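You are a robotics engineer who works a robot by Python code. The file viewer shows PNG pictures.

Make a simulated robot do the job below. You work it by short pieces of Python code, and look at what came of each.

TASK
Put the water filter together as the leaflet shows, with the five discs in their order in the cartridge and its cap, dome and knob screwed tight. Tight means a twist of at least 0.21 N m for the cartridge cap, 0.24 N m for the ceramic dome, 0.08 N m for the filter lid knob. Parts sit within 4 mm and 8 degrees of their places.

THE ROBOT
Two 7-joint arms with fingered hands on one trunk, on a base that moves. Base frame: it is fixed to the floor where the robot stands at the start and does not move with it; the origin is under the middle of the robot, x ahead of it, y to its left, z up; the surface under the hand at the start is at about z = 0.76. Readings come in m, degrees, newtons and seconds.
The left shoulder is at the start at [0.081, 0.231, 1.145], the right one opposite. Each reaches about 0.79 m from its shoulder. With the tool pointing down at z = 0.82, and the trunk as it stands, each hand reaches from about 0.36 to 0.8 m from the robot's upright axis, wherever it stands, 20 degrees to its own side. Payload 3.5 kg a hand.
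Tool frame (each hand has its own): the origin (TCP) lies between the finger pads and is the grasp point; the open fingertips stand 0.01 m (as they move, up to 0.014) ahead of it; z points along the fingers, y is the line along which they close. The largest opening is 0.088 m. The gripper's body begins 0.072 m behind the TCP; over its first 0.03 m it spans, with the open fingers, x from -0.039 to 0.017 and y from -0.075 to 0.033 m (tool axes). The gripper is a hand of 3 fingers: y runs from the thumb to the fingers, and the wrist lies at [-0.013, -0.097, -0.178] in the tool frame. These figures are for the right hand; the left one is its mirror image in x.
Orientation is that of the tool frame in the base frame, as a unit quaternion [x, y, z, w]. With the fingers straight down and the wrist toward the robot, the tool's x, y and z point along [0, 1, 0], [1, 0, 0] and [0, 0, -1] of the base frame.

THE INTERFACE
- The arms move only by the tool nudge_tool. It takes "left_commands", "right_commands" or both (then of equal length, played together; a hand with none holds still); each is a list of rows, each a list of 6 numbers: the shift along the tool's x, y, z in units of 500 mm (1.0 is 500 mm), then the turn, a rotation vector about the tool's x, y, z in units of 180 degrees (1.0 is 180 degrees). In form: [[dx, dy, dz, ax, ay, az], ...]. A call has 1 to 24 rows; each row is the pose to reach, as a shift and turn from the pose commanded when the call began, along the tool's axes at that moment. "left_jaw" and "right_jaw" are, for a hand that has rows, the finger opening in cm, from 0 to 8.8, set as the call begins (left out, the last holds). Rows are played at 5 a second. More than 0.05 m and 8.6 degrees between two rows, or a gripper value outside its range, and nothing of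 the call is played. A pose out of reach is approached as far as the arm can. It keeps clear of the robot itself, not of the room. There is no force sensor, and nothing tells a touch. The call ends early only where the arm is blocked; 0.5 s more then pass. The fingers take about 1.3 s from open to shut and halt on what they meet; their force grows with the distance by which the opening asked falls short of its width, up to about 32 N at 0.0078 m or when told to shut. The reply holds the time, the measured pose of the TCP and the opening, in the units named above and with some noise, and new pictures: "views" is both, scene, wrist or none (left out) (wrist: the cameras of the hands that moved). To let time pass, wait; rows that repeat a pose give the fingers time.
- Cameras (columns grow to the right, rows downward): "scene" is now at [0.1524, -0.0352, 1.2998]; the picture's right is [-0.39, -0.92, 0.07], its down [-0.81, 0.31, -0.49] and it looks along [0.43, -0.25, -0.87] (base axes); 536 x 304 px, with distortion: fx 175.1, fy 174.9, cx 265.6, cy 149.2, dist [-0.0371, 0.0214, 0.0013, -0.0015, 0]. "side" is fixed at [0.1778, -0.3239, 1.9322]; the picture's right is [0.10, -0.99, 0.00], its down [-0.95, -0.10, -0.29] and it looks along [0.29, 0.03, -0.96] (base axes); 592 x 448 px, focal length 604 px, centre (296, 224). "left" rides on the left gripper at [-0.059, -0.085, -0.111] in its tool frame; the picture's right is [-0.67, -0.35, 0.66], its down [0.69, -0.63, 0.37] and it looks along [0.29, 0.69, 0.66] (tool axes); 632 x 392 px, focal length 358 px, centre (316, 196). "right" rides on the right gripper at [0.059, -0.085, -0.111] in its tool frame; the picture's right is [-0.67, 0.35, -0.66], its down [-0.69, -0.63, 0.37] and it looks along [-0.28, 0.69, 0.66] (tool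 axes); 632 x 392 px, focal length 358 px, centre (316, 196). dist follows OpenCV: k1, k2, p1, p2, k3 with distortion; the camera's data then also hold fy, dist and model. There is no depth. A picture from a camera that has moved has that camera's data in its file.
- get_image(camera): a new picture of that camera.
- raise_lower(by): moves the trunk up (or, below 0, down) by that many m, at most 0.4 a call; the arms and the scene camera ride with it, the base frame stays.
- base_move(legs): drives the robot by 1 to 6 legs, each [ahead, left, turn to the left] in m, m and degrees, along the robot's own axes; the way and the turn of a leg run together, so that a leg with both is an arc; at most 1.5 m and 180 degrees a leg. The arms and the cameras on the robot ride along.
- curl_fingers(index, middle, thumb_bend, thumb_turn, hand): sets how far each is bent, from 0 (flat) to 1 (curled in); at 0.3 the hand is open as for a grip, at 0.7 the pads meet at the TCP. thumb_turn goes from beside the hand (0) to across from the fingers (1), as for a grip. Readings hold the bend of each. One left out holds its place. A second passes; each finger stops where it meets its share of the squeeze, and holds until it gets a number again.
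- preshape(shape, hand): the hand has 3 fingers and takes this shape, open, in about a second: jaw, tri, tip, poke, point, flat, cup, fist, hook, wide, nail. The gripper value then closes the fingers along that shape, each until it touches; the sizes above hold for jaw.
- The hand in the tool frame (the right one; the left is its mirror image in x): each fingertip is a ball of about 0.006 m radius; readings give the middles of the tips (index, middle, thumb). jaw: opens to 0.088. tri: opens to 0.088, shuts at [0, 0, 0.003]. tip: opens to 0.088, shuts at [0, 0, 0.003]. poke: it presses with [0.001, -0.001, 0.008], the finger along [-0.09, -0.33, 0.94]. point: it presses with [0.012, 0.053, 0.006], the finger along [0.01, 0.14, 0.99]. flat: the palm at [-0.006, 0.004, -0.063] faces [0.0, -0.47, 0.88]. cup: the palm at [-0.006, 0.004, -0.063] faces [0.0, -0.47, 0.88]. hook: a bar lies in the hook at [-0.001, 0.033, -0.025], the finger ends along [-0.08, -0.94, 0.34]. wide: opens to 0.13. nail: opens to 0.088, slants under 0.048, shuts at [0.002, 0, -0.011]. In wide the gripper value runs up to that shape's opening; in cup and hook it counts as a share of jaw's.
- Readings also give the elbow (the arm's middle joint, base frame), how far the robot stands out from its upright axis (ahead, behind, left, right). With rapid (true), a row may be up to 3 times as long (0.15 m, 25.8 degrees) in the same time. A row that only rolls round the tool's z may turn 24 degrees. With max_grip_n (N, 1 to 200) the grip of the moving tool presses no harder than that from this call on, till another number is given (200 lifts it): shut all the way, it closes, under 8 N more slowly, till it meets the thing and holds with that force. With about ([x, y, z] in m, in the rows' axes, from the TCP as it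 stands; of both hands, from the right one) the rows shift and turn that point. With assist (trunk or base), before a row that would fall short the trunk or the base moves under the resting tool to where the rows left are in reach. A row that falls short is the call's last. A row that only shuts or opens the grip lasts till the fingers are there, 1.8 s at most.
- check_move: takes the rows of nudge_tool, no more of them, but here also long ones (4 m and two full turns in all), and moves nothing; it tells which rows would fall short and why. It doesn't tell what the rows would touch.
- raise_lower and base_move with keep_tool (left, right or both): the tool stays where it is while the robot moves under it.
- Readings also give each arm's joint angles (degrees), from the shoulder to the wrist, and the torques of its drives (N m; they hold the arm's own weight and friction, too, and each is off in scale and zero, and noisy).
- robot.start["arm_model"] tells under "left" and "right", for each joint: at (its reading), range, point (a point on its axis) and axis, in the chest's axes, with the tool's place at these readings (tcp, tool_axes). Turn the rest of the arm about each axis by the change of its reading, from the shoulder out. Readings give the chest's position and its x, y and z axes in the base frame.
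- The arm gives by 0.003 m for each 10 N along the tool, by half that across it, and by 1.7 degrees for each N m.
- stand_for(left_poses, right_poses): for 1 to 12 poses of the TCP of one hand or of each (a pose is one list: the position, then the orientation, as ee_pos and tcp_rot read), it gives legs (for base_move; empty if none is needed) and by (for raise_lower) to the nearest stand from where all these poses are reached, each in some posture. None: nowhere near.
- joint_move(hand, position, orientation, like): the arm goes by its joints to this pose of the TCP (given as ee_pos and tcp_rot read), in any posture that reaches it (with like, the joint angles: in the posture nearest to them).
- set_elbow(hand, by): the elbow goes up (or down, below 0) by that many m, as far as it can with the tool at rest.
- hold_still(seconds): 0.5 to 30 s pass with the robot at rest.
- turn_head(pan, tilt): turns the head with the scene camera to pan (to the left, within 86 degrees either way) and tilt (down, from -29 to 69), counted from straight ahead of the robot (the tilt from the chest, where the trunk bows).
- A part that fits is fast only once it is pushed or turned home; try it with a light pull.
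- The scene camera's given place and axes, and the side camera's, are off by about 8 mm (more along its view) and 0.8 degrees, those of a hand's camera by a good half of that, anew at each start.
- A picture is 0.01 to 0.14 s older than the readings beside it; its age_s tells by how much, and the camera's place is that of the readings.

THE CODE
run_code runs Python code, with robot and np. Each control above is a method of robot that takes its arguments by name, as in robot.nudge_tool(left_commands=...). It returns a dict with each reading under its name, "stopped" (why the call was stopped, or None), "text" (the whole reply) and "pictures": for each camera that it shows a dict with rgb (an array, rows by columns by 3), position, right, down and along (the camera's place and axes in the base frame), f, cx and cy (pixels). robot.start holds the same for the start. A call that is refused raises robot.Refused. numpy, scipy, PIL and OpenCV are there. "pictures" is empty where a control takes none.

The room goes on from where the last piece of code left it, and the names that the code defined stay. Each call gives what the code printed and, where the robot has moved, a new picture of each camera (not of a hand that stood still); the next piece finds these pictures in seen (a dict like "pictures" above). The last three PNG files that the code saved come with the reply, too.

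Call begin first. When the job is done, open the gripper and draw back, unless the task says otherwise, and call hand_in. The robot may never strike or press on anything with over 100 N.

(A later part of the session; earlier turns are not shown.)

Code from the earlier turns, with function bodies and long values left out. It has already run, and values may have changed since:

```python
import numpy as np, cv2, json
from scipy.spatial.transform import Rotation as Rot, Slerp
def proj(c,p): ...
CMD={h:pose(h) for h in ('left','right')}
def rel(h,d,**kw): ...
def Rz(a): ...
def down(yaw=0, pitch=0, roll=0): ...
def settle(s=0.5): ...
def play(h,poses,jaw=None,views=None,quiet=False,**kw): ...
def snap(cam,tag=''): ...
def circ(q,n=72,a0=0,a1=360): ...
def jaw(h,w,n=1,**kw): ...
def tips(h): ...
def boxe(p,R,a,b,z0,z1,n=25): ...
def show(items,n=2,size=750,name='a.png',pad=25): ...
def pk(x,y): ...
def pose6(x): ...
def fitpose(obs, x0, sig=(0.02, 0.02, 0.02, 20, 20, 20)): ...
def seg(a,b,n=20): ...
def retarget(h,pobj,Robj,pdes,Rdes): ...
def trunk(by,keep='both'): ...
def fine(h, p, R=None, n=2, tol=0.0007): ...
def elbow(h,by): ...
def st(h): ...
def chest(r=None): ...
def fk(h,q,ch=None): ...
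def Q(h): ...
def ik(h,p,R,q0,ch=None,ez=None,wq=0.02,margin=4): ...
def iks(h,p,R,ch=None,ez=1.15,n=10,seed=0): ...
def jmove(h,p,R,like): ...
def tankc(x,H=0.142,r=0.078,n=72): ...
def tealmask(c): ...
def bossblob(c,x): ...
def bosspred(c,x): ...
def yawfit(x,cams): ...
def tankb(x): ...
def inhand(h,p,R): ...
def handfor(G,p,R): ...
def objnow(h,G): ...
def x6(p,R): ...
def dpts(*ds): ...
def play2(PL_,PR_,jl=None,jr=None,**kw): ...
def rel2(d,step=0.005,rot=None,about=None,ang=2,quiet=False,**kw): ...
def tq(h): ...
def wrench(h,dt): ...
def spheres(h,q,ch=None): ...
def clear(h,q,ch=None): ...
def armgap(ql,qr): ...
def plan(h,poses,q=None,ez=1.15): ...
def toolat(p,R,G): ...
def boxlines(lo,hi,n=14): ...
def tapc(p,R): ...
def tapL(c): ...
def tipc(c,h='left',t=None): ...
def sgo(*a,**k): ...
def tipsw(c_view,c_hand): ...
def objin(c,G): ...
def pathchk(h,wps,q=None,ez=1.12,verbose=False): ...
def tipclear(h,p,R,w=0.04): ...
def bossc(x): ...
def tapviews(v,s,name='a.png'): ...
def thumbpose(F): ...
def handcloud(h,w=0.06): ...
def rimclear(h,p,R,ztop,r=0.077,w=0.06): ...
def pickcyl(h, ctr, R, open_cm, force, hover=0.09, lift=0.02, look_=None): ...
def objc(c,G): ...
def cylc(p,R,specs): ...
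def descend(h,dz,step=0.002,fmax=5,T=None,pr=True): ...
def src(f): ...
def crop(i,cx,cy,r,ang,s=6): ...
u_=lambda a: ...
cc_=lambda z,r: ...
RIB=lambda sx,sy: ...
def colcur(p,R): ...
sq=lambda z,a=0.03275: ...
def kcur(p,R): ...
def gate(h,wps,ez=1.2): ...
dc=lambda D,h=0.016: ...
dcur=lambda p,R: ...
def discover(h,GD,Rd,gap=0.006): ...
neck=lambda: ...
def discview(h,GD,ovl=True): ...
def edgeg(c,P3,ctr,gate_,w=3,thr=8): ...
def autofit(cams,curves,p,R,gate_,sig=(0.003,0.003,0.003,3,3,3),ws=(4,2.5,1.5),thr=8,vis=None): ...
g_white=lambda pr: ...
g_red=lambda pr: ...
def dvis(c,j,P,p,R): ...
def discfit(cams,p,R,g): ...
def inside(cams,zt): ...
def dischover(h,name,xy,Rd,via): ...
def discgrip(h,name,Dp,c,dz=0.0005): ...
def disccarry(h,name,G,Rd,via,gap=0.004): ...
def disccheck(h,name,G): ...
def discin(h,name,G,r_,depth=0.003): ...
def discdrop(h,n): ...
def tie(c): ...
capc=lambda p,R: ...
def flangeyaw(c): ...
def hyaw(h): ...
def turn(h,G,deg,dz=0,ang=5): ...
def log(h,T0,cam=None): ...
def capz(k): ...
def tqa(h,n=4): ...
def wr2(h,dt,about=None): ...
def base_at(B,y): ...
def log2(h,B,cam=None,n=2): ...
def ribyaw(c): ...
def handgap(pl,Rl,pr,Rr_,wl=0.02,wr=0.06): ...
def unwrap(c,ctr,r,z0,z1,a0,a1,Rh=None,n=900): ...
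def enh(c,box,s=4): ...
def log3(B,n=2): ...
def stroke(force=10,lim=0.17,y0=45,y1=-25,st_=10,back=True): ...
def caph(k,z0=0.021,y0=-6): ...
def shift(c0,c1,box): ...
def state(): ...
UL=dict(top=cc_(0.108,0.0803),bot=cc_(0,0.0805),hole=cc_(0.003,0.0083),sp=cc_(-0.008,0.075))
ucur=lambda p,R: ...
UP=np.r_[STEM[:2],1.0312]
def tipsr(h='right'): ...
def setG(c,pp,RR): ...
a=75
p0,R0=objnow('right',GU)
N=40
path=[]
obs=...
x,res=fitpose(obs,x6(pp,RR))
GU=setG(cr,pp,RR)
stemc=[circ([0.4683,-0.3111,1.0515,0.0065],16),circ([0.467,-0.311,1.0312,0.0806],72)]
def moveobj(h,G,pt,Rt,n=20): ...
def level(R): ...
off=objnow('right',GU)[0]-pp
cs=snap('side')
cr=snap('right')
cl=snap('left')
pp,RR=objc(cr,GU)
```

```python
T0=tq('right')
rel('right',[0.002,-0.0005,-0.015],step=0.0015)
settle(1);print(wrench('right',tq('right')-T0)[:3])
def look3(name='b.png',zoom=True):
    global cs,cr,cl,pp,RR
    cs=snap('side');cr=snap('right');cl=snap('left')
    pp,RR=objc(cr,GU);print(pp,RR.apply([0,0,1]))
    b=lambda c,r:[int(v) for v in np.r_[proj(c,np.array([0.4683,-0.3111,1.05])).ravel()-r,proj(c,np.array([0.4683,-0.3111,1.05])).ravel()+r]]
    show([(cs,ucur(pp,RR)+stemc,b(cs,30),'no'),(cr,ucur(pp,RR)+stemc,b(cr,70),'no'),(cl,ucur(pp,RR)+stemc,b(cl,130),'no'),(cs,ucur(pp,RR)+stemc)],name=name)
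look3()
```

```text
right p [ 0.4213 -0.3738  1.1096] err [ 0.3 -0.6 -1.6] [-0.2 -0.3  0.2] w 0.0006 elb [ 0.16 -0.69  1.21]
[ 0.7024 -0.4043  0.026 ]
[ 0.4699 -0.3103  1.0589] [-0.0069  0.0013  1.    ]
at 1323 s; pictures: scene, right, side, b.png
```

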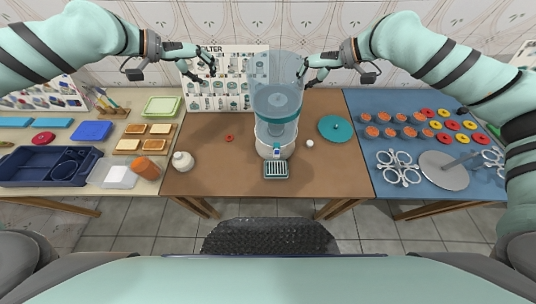

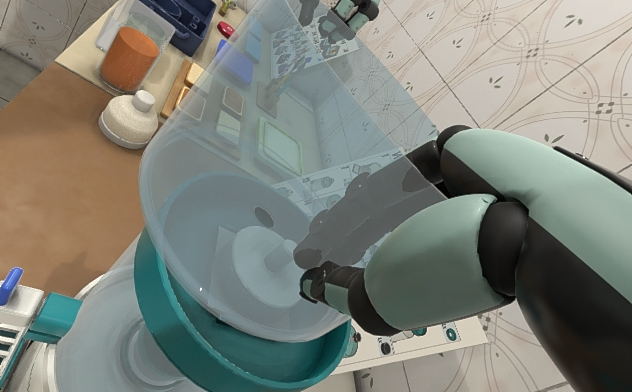

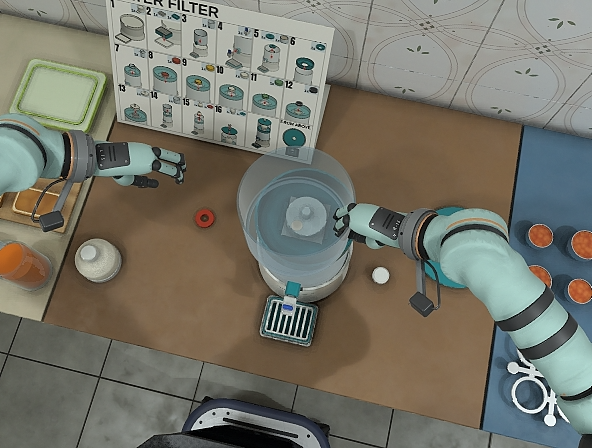

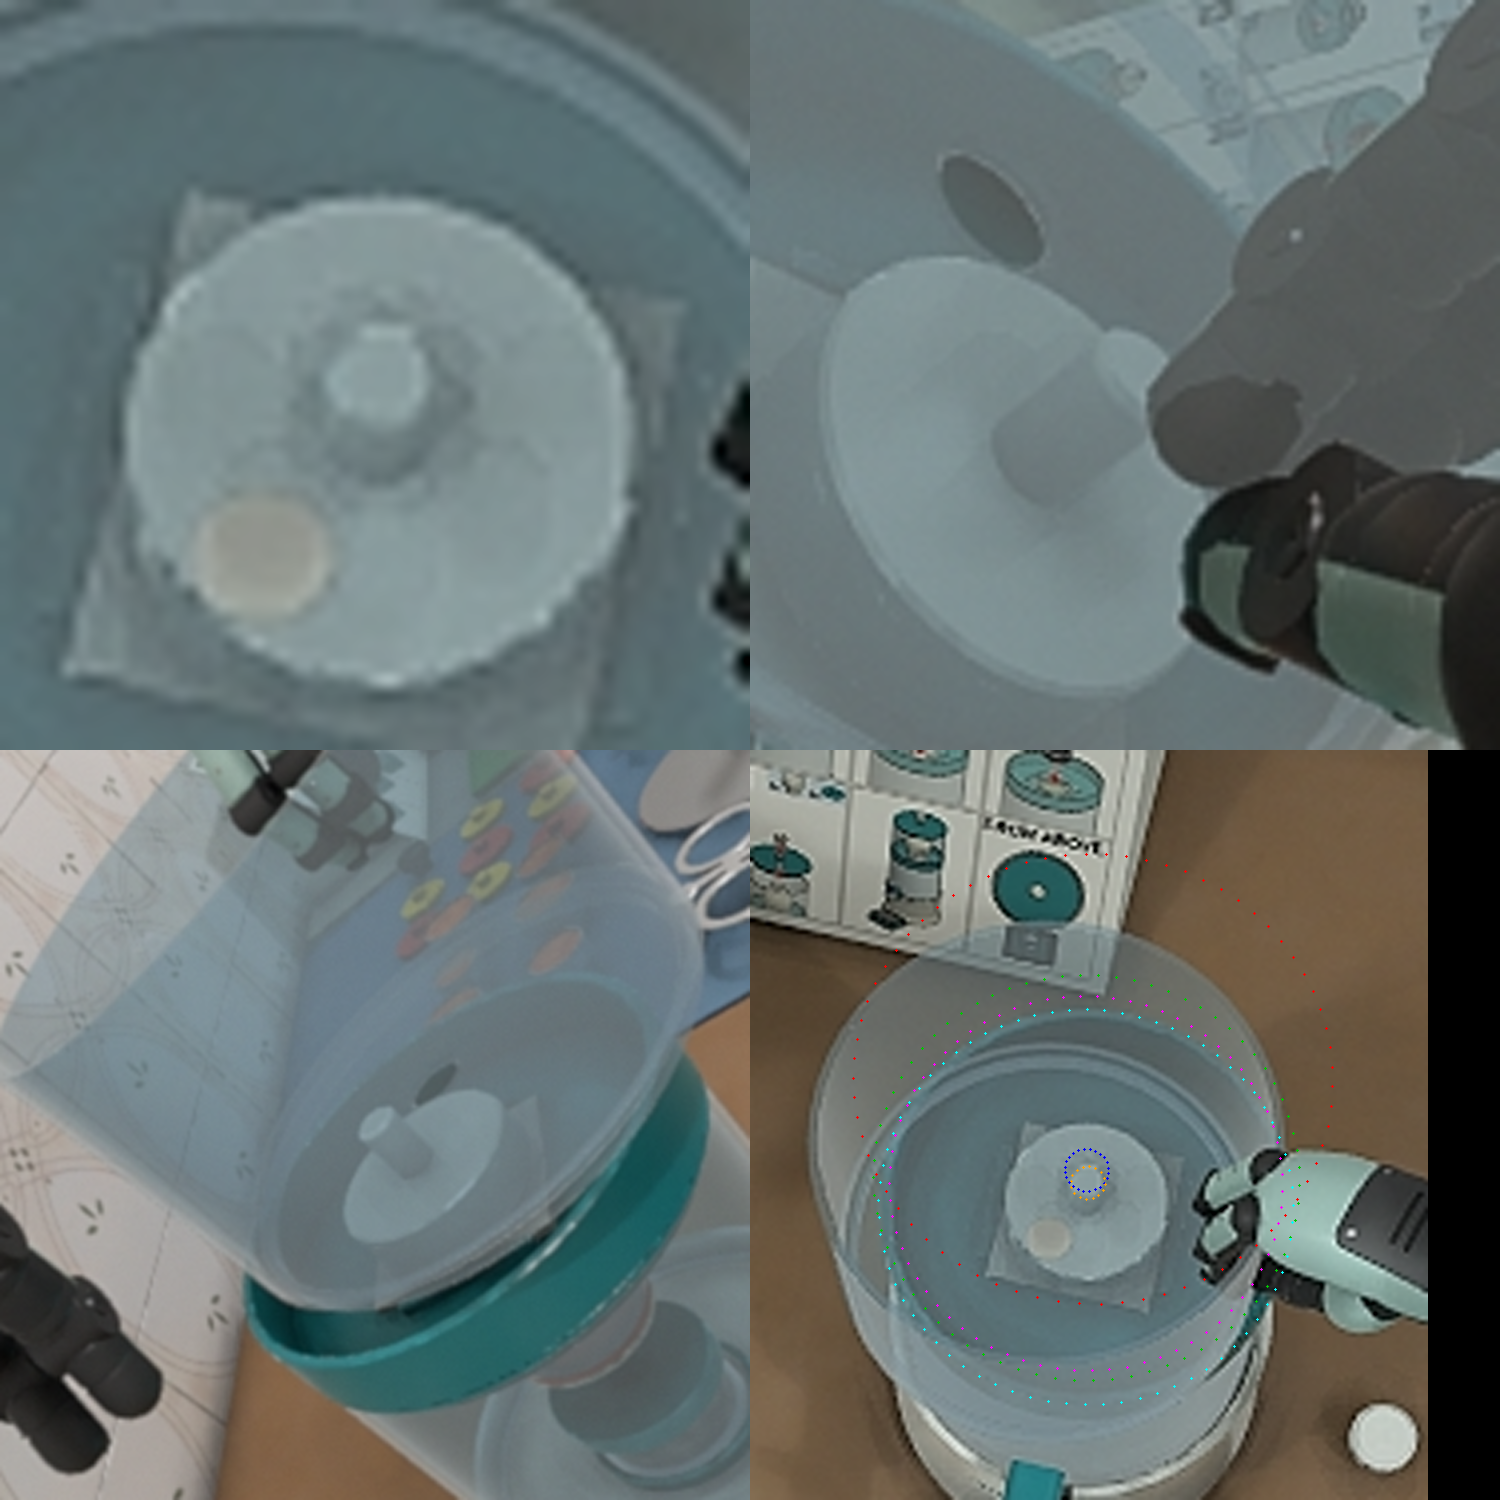

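```python
rel('right',[0,0,0.008],step=0.001);settle(1);tipsr()
cs=snap('side');cr=snap('right');cl=snap('left')
pp,RR=objc(cr,GU)
pc=cr['tool'][0];dR=Rz(19);pp=pc+dR.apply(pp-pc);RR=dR*RR
show([(cs,ucur(pp,RR),[220,135,380,295],'no'),(cr,ucur(pp,RR),[80,0,480,392],'no'),(cl,ucur(pp,RR),[260,0,560,300],'no')],name='b.png')
```

```text
right p [ 0.4195 -0.374   1.1179] err [-1.5 -0.8 -1.3] [-0.1 -0.2  0.2] w 0.0003 elb [ 0.16 -0.69  1.21]
[[0.005, 0.0081, 0.0016], [-0.0081, -0.0023, -0.0014], [0.0059, -0.0029, 0.0]] swing 38.4
at 1326 s; pictures: scene, right, side, b.png
```

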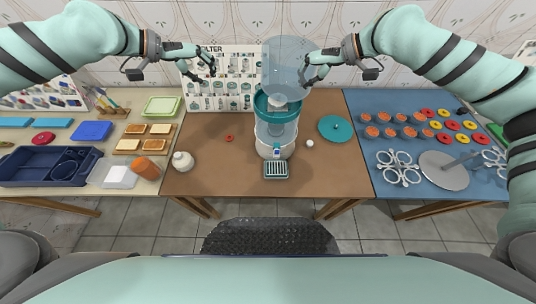

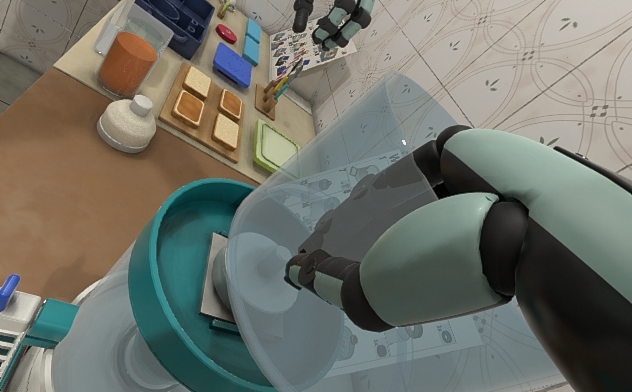

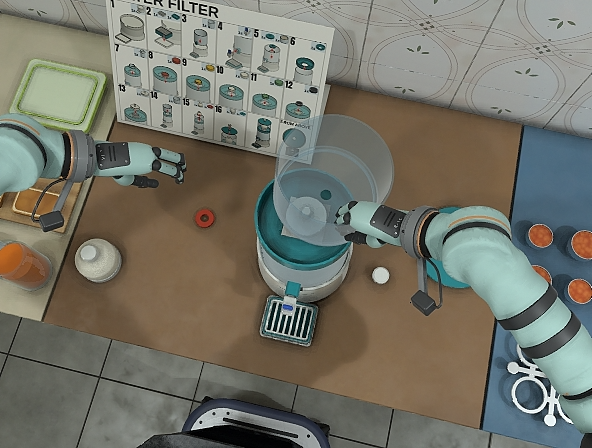

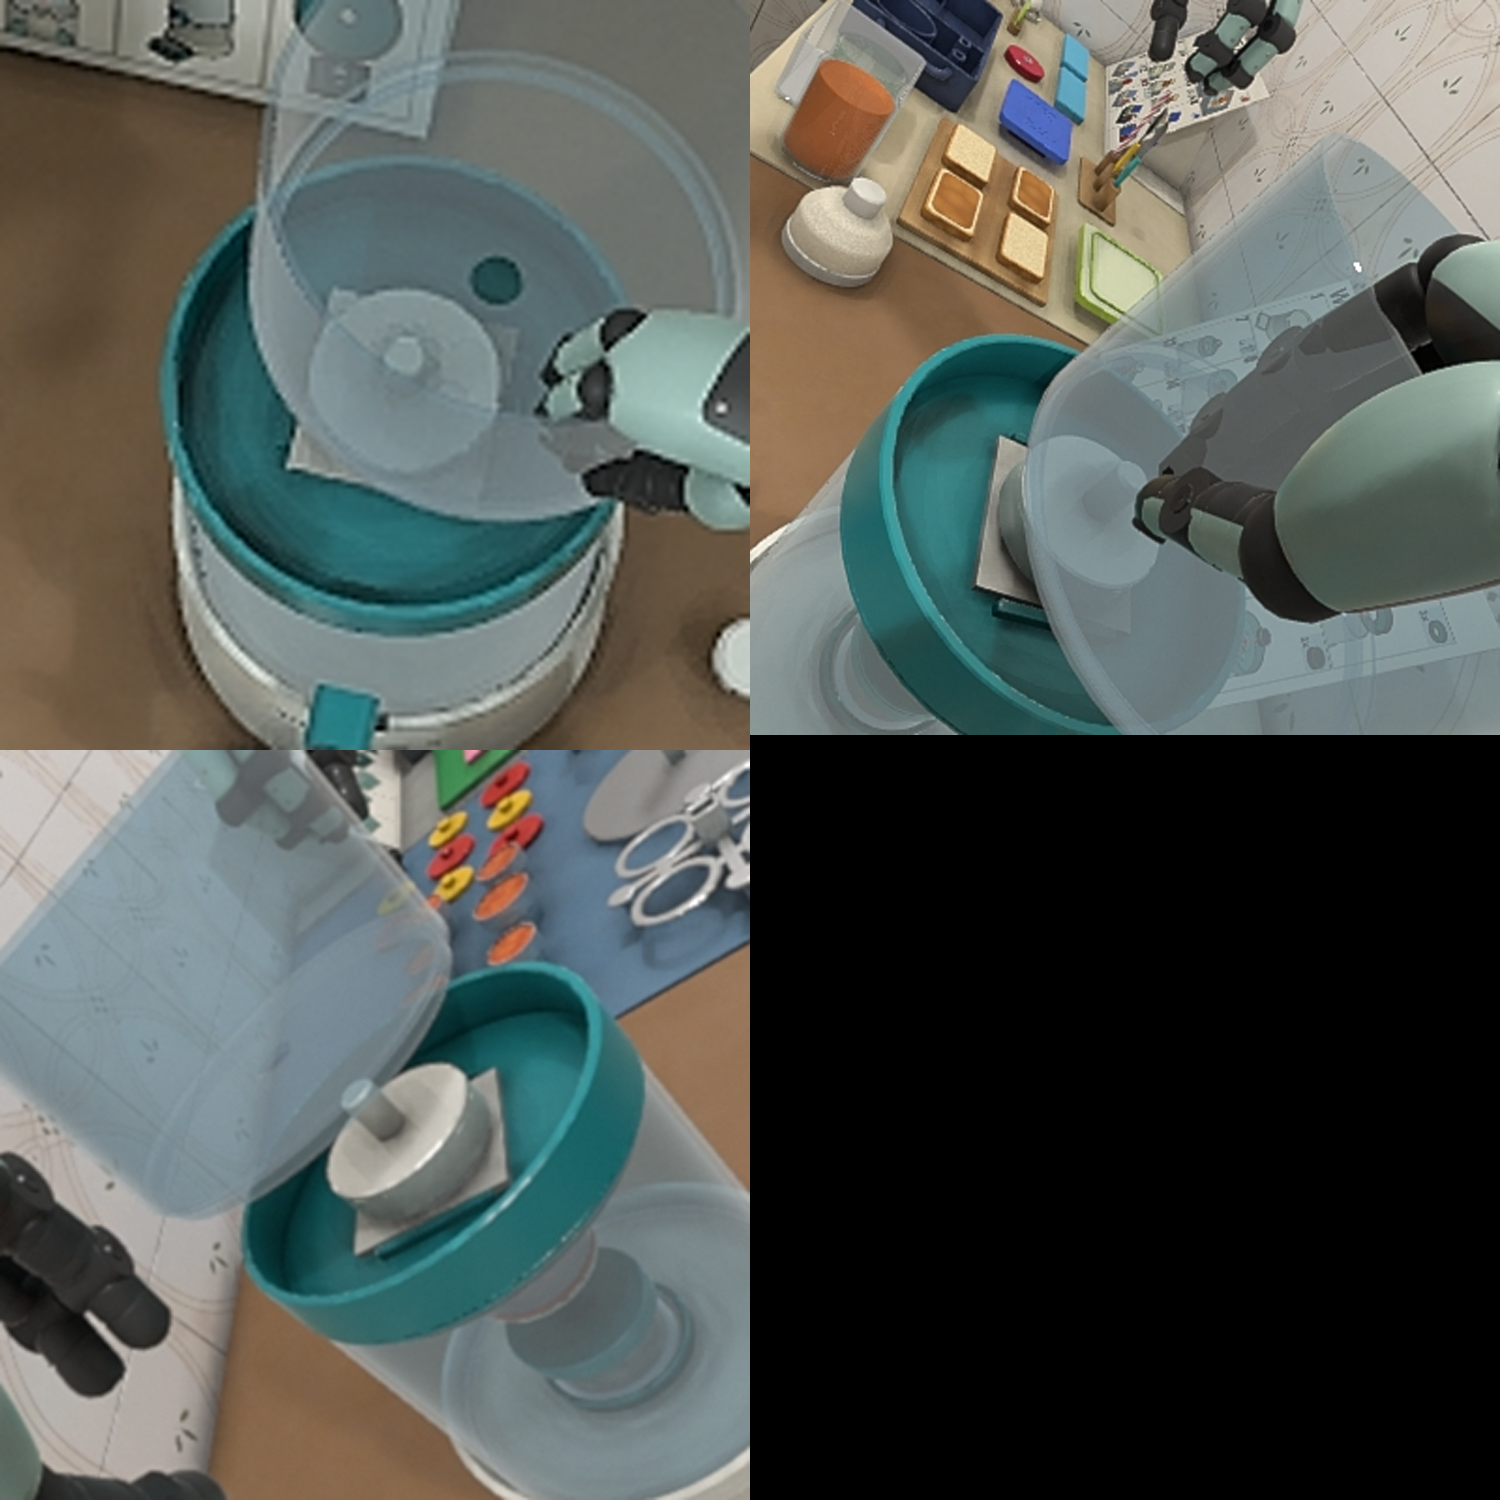

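```python
UL['top']=circ([0,0,0.108,0.0792],360);UL['bot']=circ([0,0,0,0.0792],360);UL['sp']=circ([0,0,-0.008,0.0745],360)
obs=[(UL['top'],[(262,150),(285,270),(360,360),(450,405),(1335,135),(1350,240),(1400,180),(1400,340)]),
 (UL['bot'],[(250,290),(290,410),(400,500),(520,521),(480,52),(620,90),(720,200),(1028,450),(1045,570),(1100,700),(1060,385),(450,960),(170,1212)]),
 (UL['sp'],[(250,1195),(400,1065)]),
 ([[0,0,0.002]],[(496,280),(275,1055)])]
x0=x6(*objc(cr,GU));x0[:2]+=[0.015,-0.025]
x,res=fitpose(obs,x0);print(x,res)
pp,RR=pose6(x)
GUx=setG(cr,pp,RR);print(GUx[0],RR.apply([0,0,1]),'lowest spigot',(pp+RR.apply(UL['sp']))[:,2].min())
show([(cs,ucur(pp,RR)+stemc),(cr,ucur(pp,RR)+stemc,[80,0,480,392]),(cl,ucur(pp,RR)+stemc)],name='b.png')
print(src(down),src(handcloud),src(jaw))
```

```text
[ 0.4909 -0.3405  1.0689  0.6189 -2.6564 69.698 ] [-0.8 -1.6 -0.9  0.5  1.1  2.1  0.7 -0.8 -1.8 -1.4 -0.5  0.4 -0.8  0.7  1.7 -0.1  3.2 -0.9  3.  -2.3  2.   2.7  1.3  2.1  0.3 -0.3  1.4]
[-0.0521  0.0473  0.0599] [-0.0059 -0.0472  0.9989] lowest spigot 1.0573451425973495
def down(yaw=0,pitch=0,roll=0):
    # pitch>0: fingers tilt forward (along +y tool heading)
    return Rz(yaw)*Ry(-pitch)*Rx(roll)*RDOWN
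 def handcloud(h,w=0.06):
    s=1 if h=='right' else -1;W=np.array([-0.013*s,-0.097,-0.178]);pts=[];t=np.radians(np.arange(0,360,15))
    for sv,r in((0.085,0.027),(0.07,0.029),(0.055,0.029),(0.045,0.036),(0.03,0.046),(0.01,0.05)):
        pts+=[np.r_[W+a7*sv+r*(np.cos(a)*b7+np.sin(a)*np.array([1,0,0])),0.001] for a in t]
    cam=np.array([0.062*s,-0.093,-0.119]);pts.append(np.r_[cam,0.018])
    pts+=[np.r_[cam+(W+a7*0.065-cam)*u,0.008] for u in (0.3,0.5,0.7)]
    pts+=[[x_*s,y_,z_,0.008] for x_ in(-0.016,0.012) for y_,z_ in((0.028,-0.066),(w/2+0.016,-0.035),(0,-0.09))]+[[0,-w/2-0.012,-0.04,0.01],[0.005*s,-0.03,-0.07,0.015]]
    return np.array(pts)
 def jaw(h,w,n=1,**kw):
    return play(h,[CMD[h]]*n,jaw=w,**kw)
at 1326 s; pictures: b.png
```

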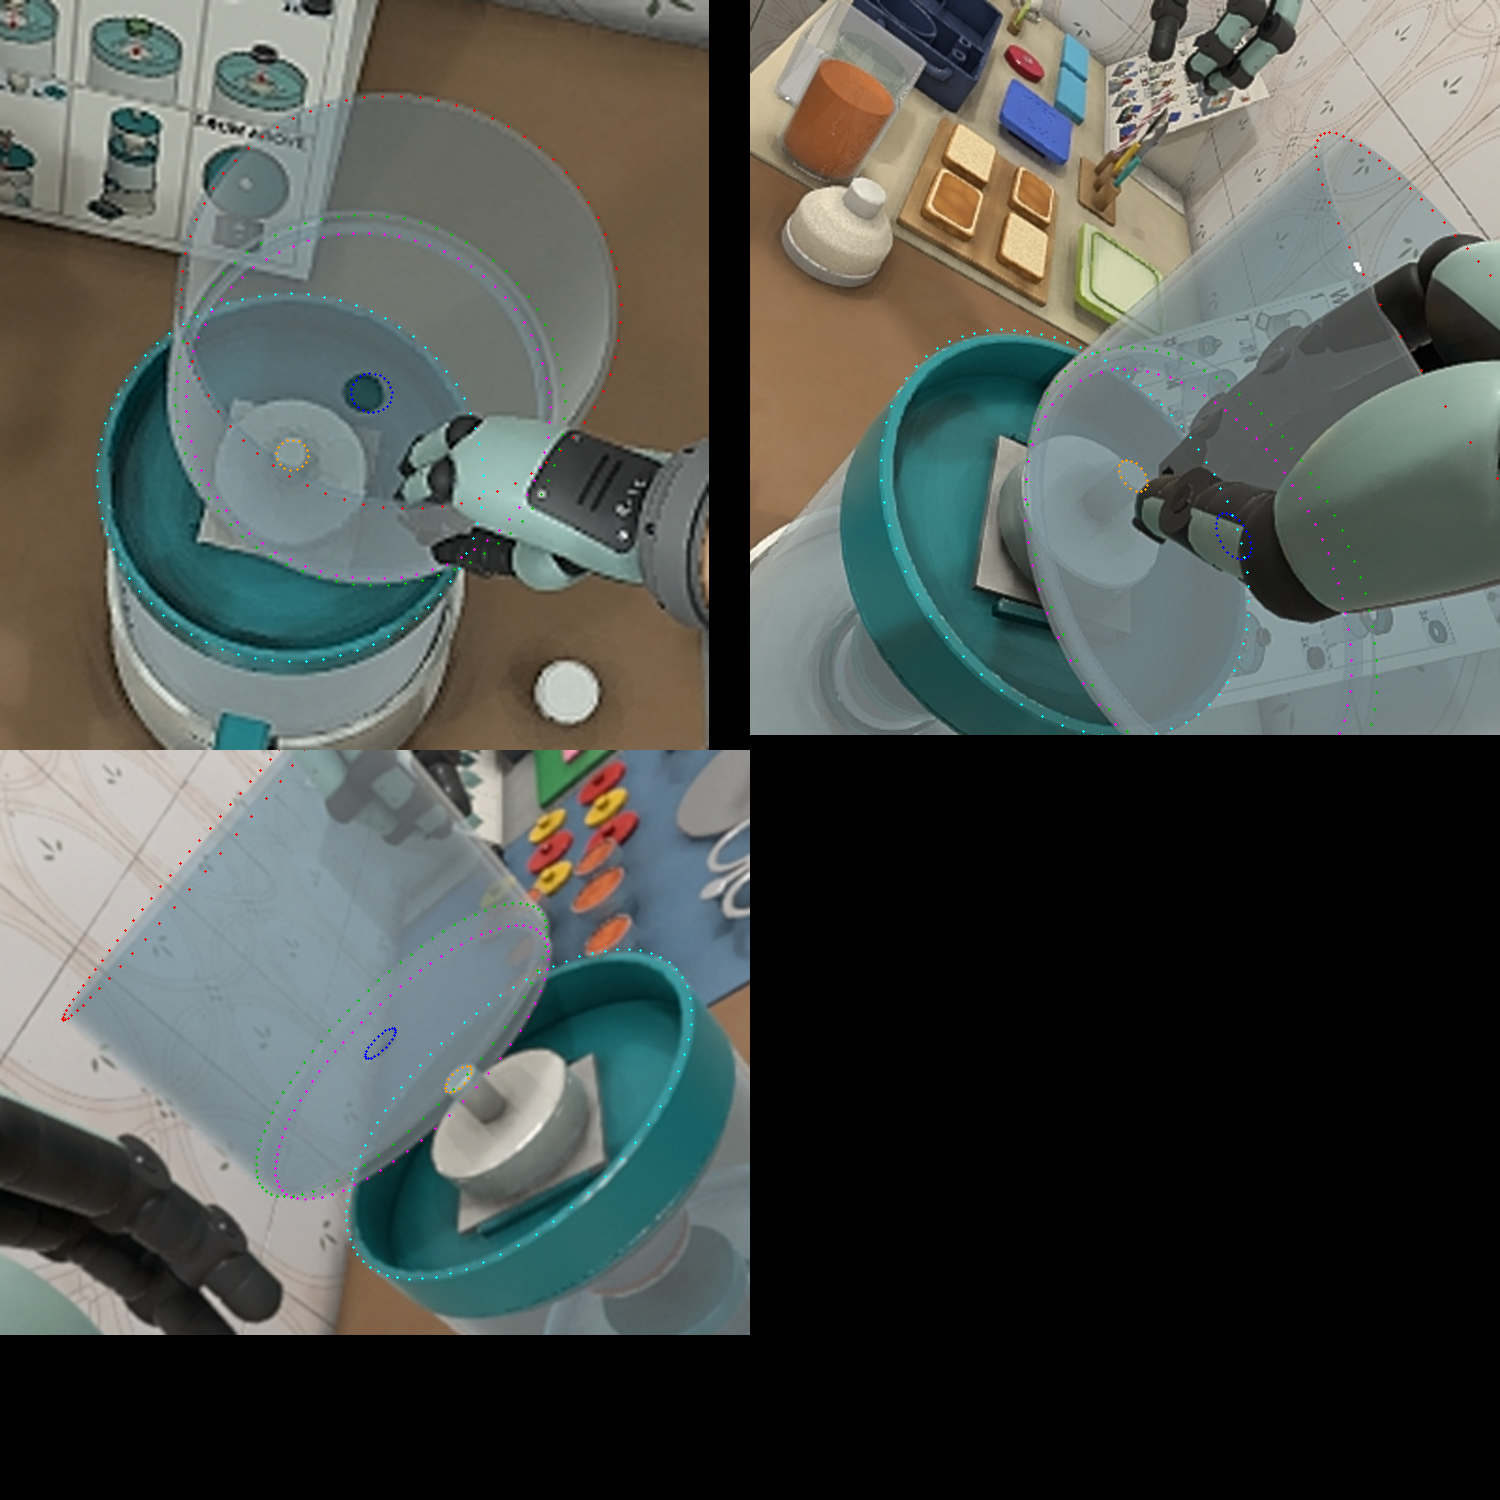

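```python
RL=down(-90,18)
w1=(np.array([0.475,-0.13,1.215]),down(-80,18));w2=(np.array([0.478,-0.243,1.21]),RL);w3=(np.array([0.478,-0.243,1.153]),RL)
pathchk('left',[w1,w2,w3],ez=1.25);gate('left',[w1,w2,w3],ez=1.25)
print([handgap(*w,*CMD['right'],wl=0.075,wr=0.005) for w in (w1,w2,w3)])
sgo('left',*w1,jaw=7.5);sgo('left',*w2,step=0.025)
tipsr()
cs=snap('side');cr=snap('right');cl=snap('left')
pp,RR=objc(cr,GUx)
show([(cs,ucur(pp,RR),[200,95,420,315]),(cr,ucur(pp,RR),[80,0,480,392]),(cl,ucur(pp,RR),[200,0,632,392])],name='b.png')
```

```text
left max err 0.0 j4 81 101 min clear (0.151, 'filter', 16) end [ 79.  49. -58.  84. 138. -65. -24.]
left gate err 0.0 j4 81 101 end [ 79.  49. -58.  84. 138. -65. -24.]
[0.1832, 0.0816, 0.0698]
left p [ 0.4728 -0.1289  1.2182] err [-2.2  1.1  3.2] [ 0.4  0.1 -0. ] w 0.0741 elb [0.25 0.21 1.29]
left p [ 0.4779 -0.2449  1.2125] err [-0.1 -1.9  2.5] [0.2 0.  0.1] w 0.0741 elb [0.31 0.12 1.29]
[[0.0049, 0.006, 0.0023], [-0.0086, 0.0065, 0.0039], [-0.0005, -0.0023, 0.0012]] swing -2.1
at 1330 s; pictures: scene, left, side, b.png
```

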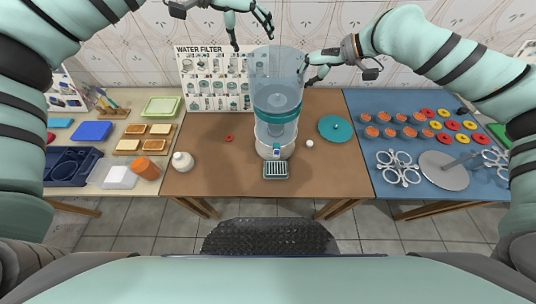

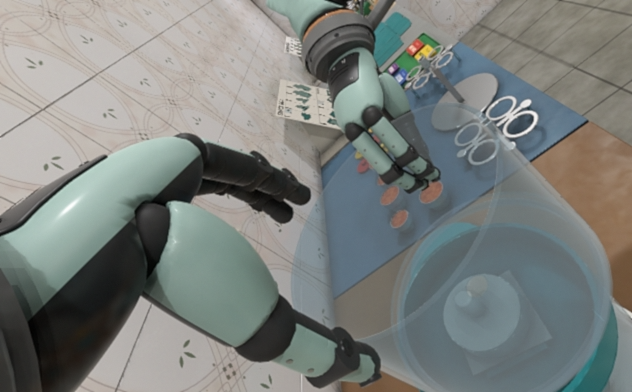

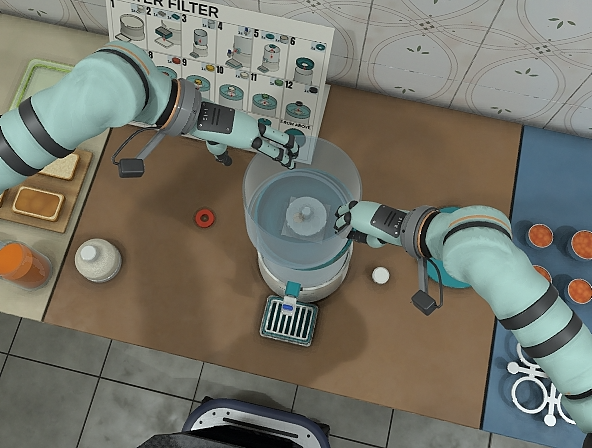

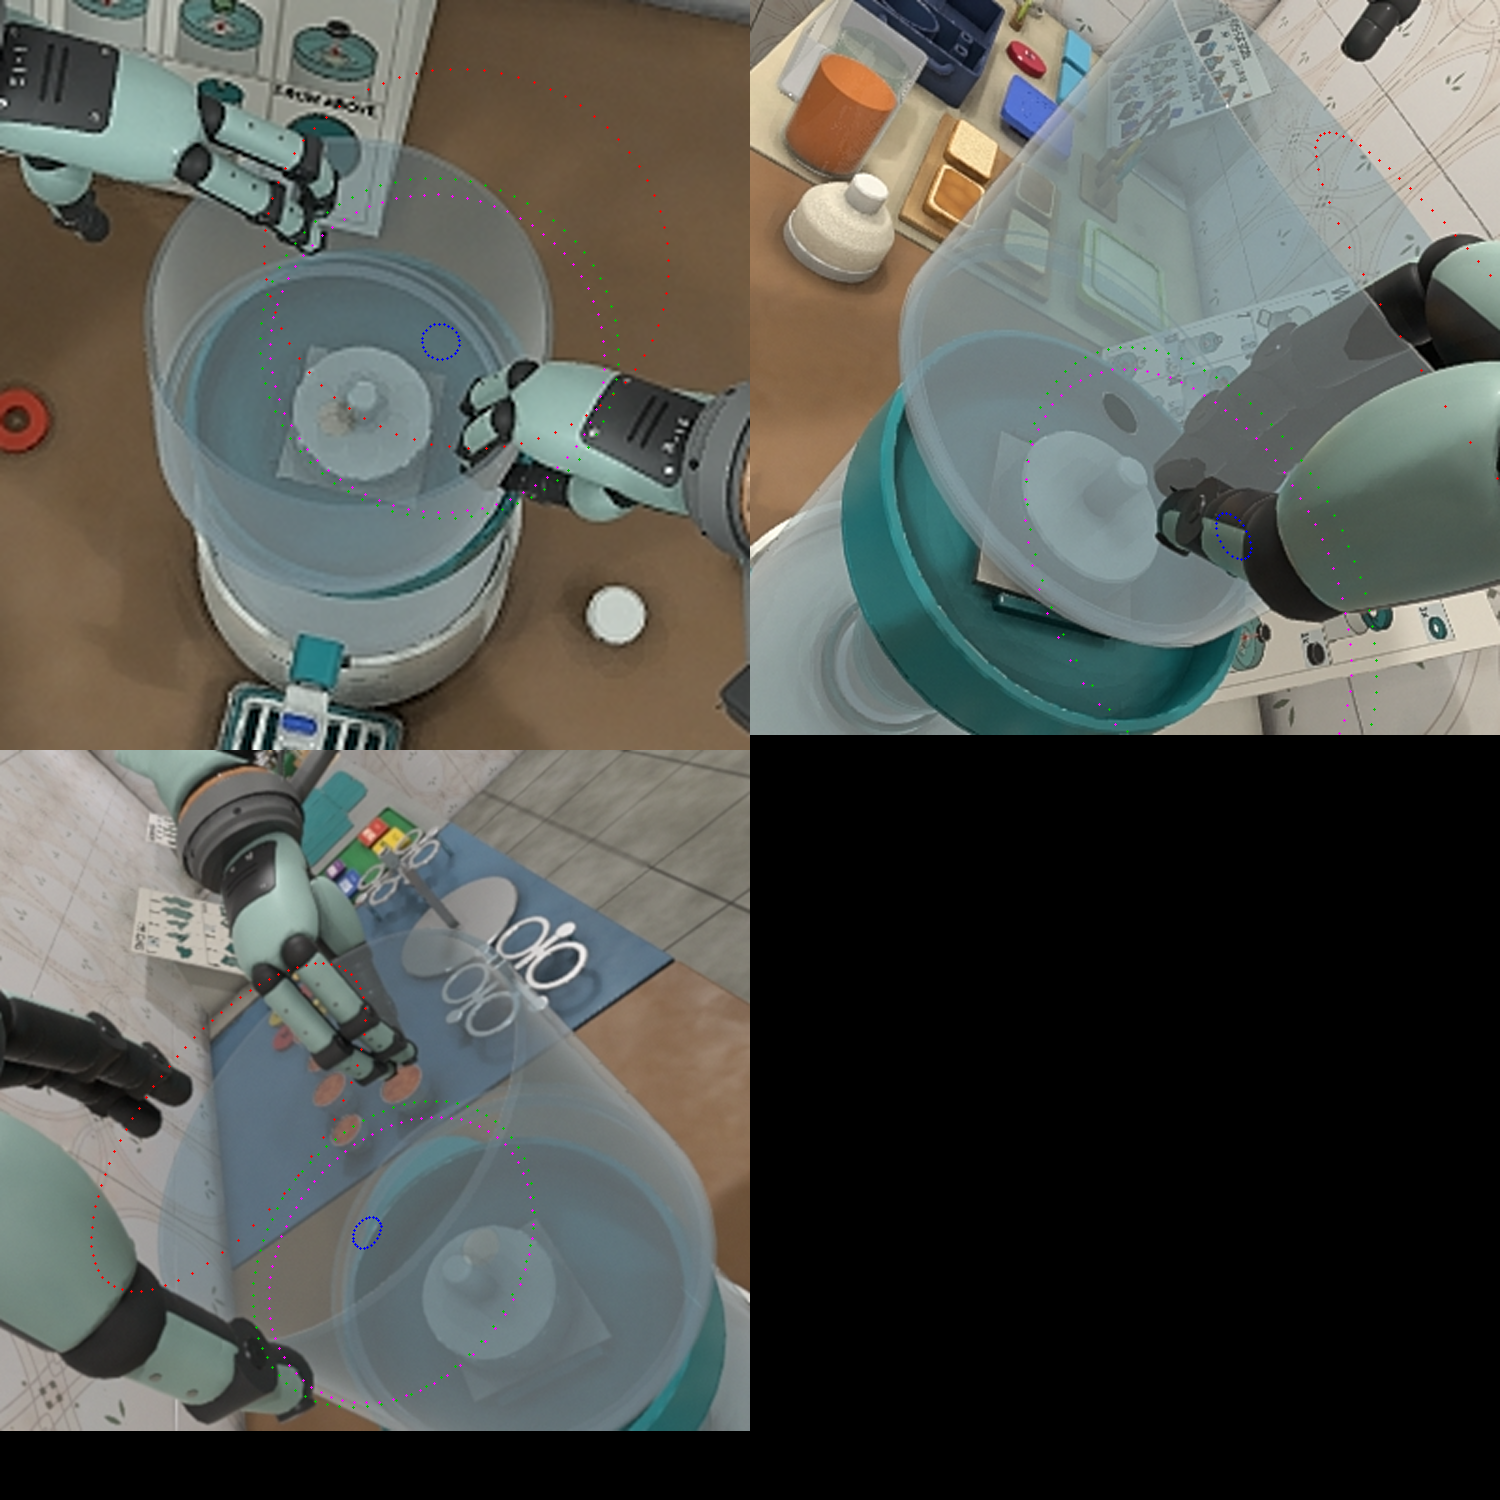

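```python
Tl=tq('left')
sgo('left',(0.474,-0.237,1.148),RL,step=0.012)
print(wrench('left',tq('left')-Tl)[:3]);tipsr()
cs=snap('side');cl=snap('left');cl0=cl;cs0=cs
jaw('left',3.0,max_grip_n=8);tipsr();tipsr('left')
cs=snap('side');cr=snap('right');cl=snap('left')
show([(cs0,[],[200,95,420,315]),(cl0,[],[200,0,632,392]),(cs,[],[200,95,420,315]),(cl,[],[200,0,632,392])],name='b.png')
```

```text
left p [ 0.4721 -0.2388  1.1523] err [-1.9 -1.8  4.3] [0.2 0.  0.1] w 0.0741 elb [0.3  0.13 1.26]
[ 1.3868 -1.8031 -1.1594]
[[0.0033, -0.0088, -0.0039], [-0.0071, 0.0048, 0.0039], [-0.0154, 0.0066, -0.0046]] swing -52.6
[[0.0033, -0.0088, -0.0039], [-0.0071, 0.0048, 0.0039], [-0.0154, 0.0066, -0.0046]] swing -52.6
[[-0.0072, 0.0211, 0.0028], [0.0067, 0.0208, 0.0029], [-0.0006, -0.0208, 0.0026]] swing 178.8
at 1336 s; pictures: scene, left, side, b.png
```

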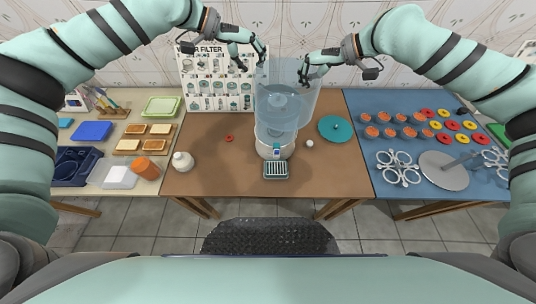

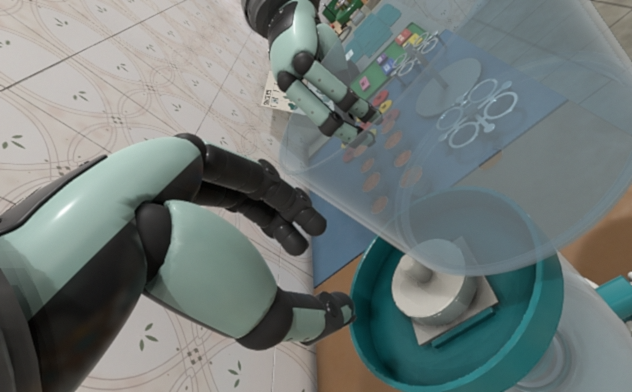

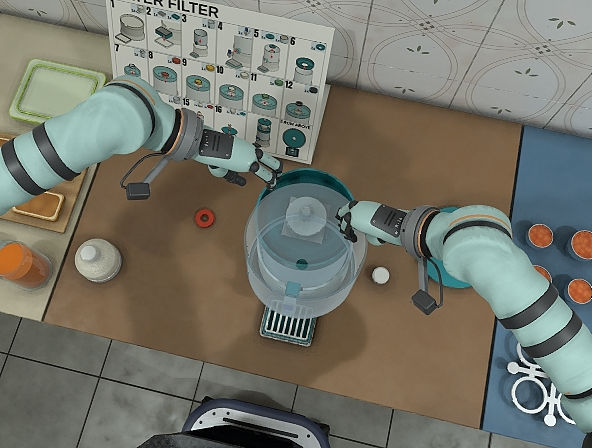

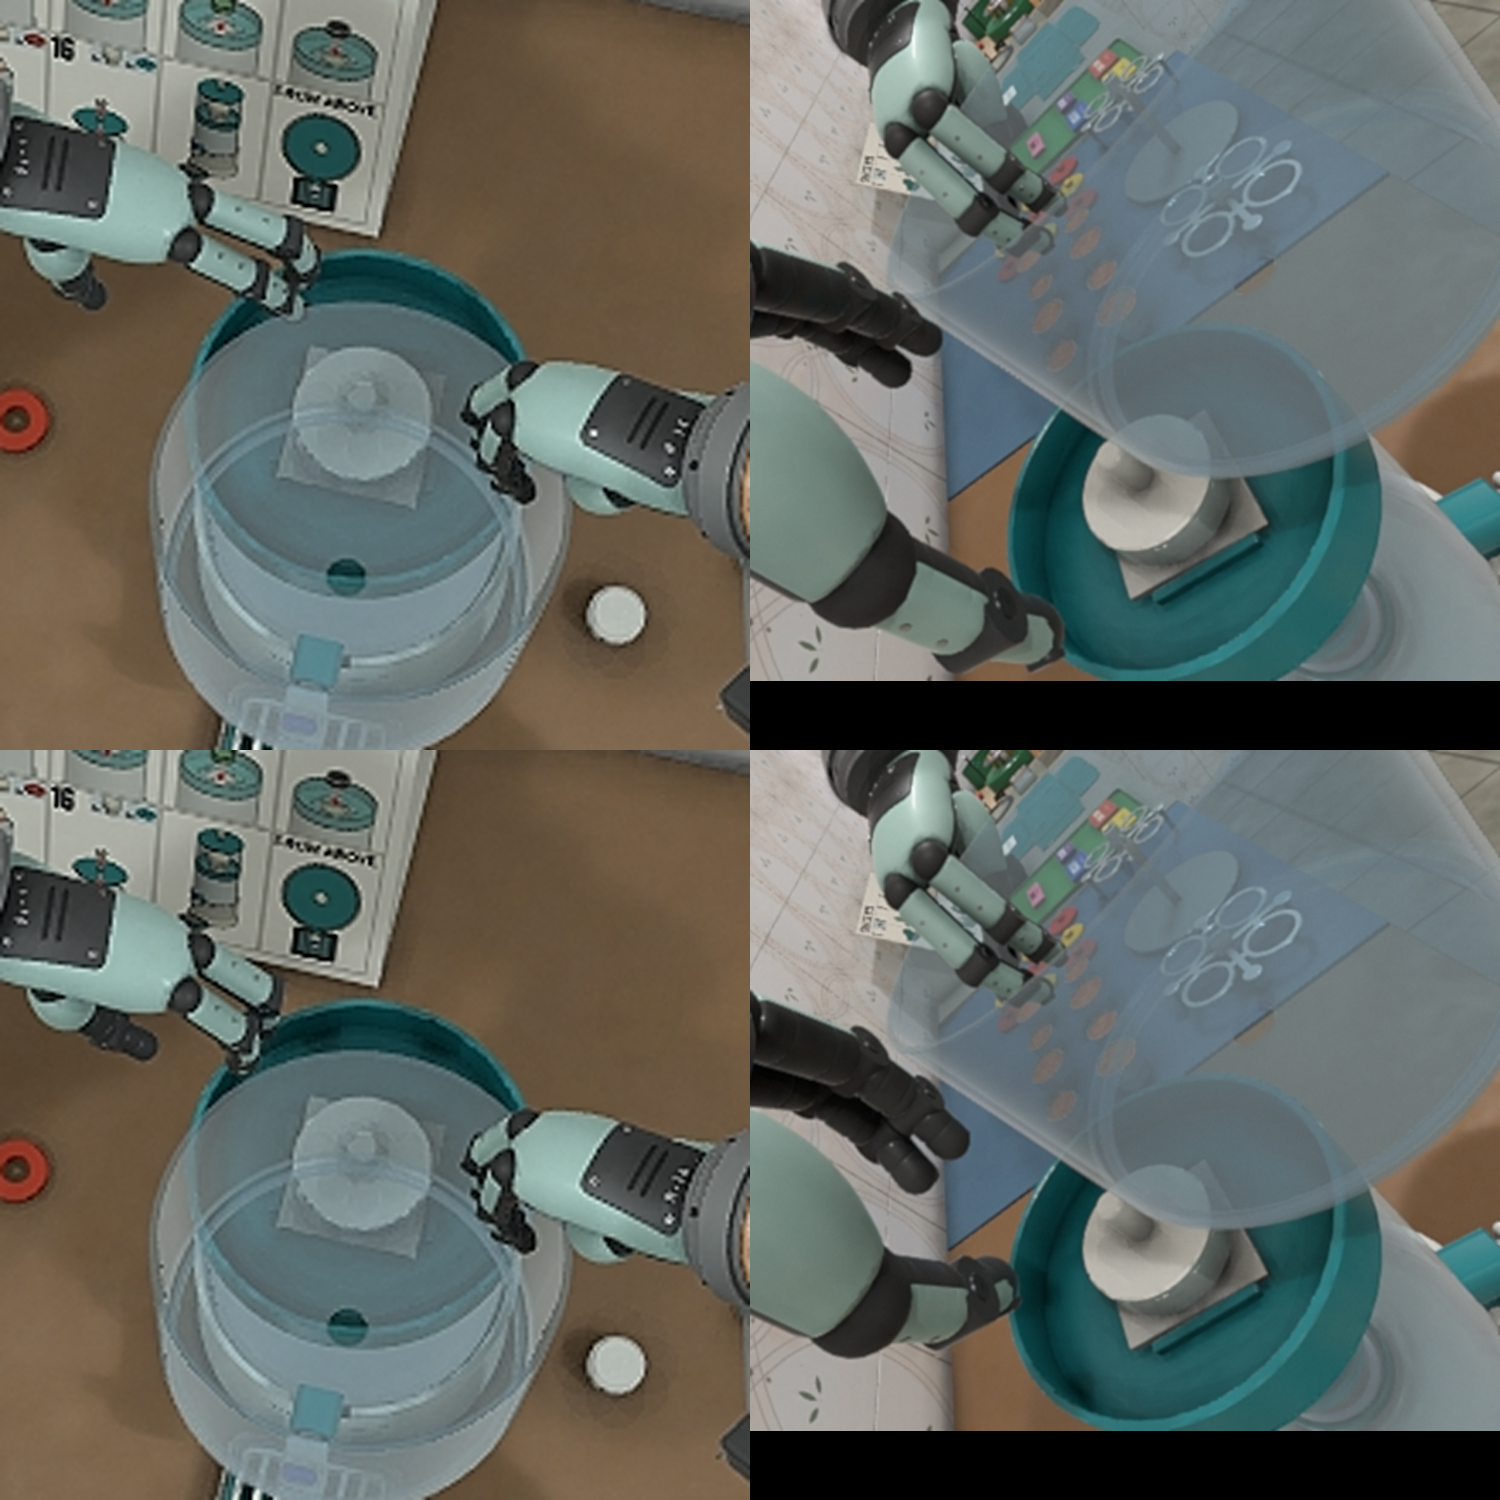

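```python
obs=[(UL['top'],[(355,1052),(250,1077),(175,1160),(150,1255),(450,1075),(570,1265),(190,1375),(280,1440),(370,1450),(470,1425),(890,1035),(1050,985),(1130,900)]),
 (UL['bot'],[(345,1160),(240,1195),(175,1280),(450,1190),(530,1380),(165,1390),(215,1470),(490,1450),(1225,1228),(1350,1190),(1450,1110),(1090,1110)]),
 ([[0,0,0.002]],[(347,1327)])]
x0=np.array([0.385,-0.305,1.065,0,0,0.])
x,res=fitpose(obs,x0);print(x,res)
pp,RR=pose6(x)
GUx=setG(cr,pp,RR);print(GUx[0],RR.apply([0,0,1]),'lowest spigot',(pp+RR.apply(UL['sp']))[:,2].min())
T_=pp+RR.apply(UL['top']);print(T_[[45,60,75,90,105]])
show([(cs,ucur(pp,RR)+stemc),(cr,ucur(pp,RR)+stemc,[0,0,632,392]),(cl,ucur(pp,RR)+stemc,[200,0,632,392]),(cr,[],[250,120,450,320])],name='b.png')
```

```text
[ 0.3787 -0.3136  1.0717  0.3231  4.5125  0.974 ] [-0.5 -1.   1.1  0.7  0.2 -0.  -0.9 -1.   0.4 -0.5  0.8 -1.9  0.5  0.2  0.5  0.5  0.6  0.8 -2.  -2.1  1.7 -1.4  0.7  4.1 -0.7  1.2  1.1]
[0.0598 0.0217 0.0583] [ 0.0788 -0.0043  0.9969] lowest spigot 1.0578472920011481
[[ 0.4421 -0.2571  1.1753]
 [ 0.4256 -0.2448  1.1766]
 [ 0.4064 -0.2372  1.1782]
 [ 0.3859 -0.2349  1.1798]
 [ 0.3655 -0.2379  1.1814]]
at 1336 s; pictures: b.png
```

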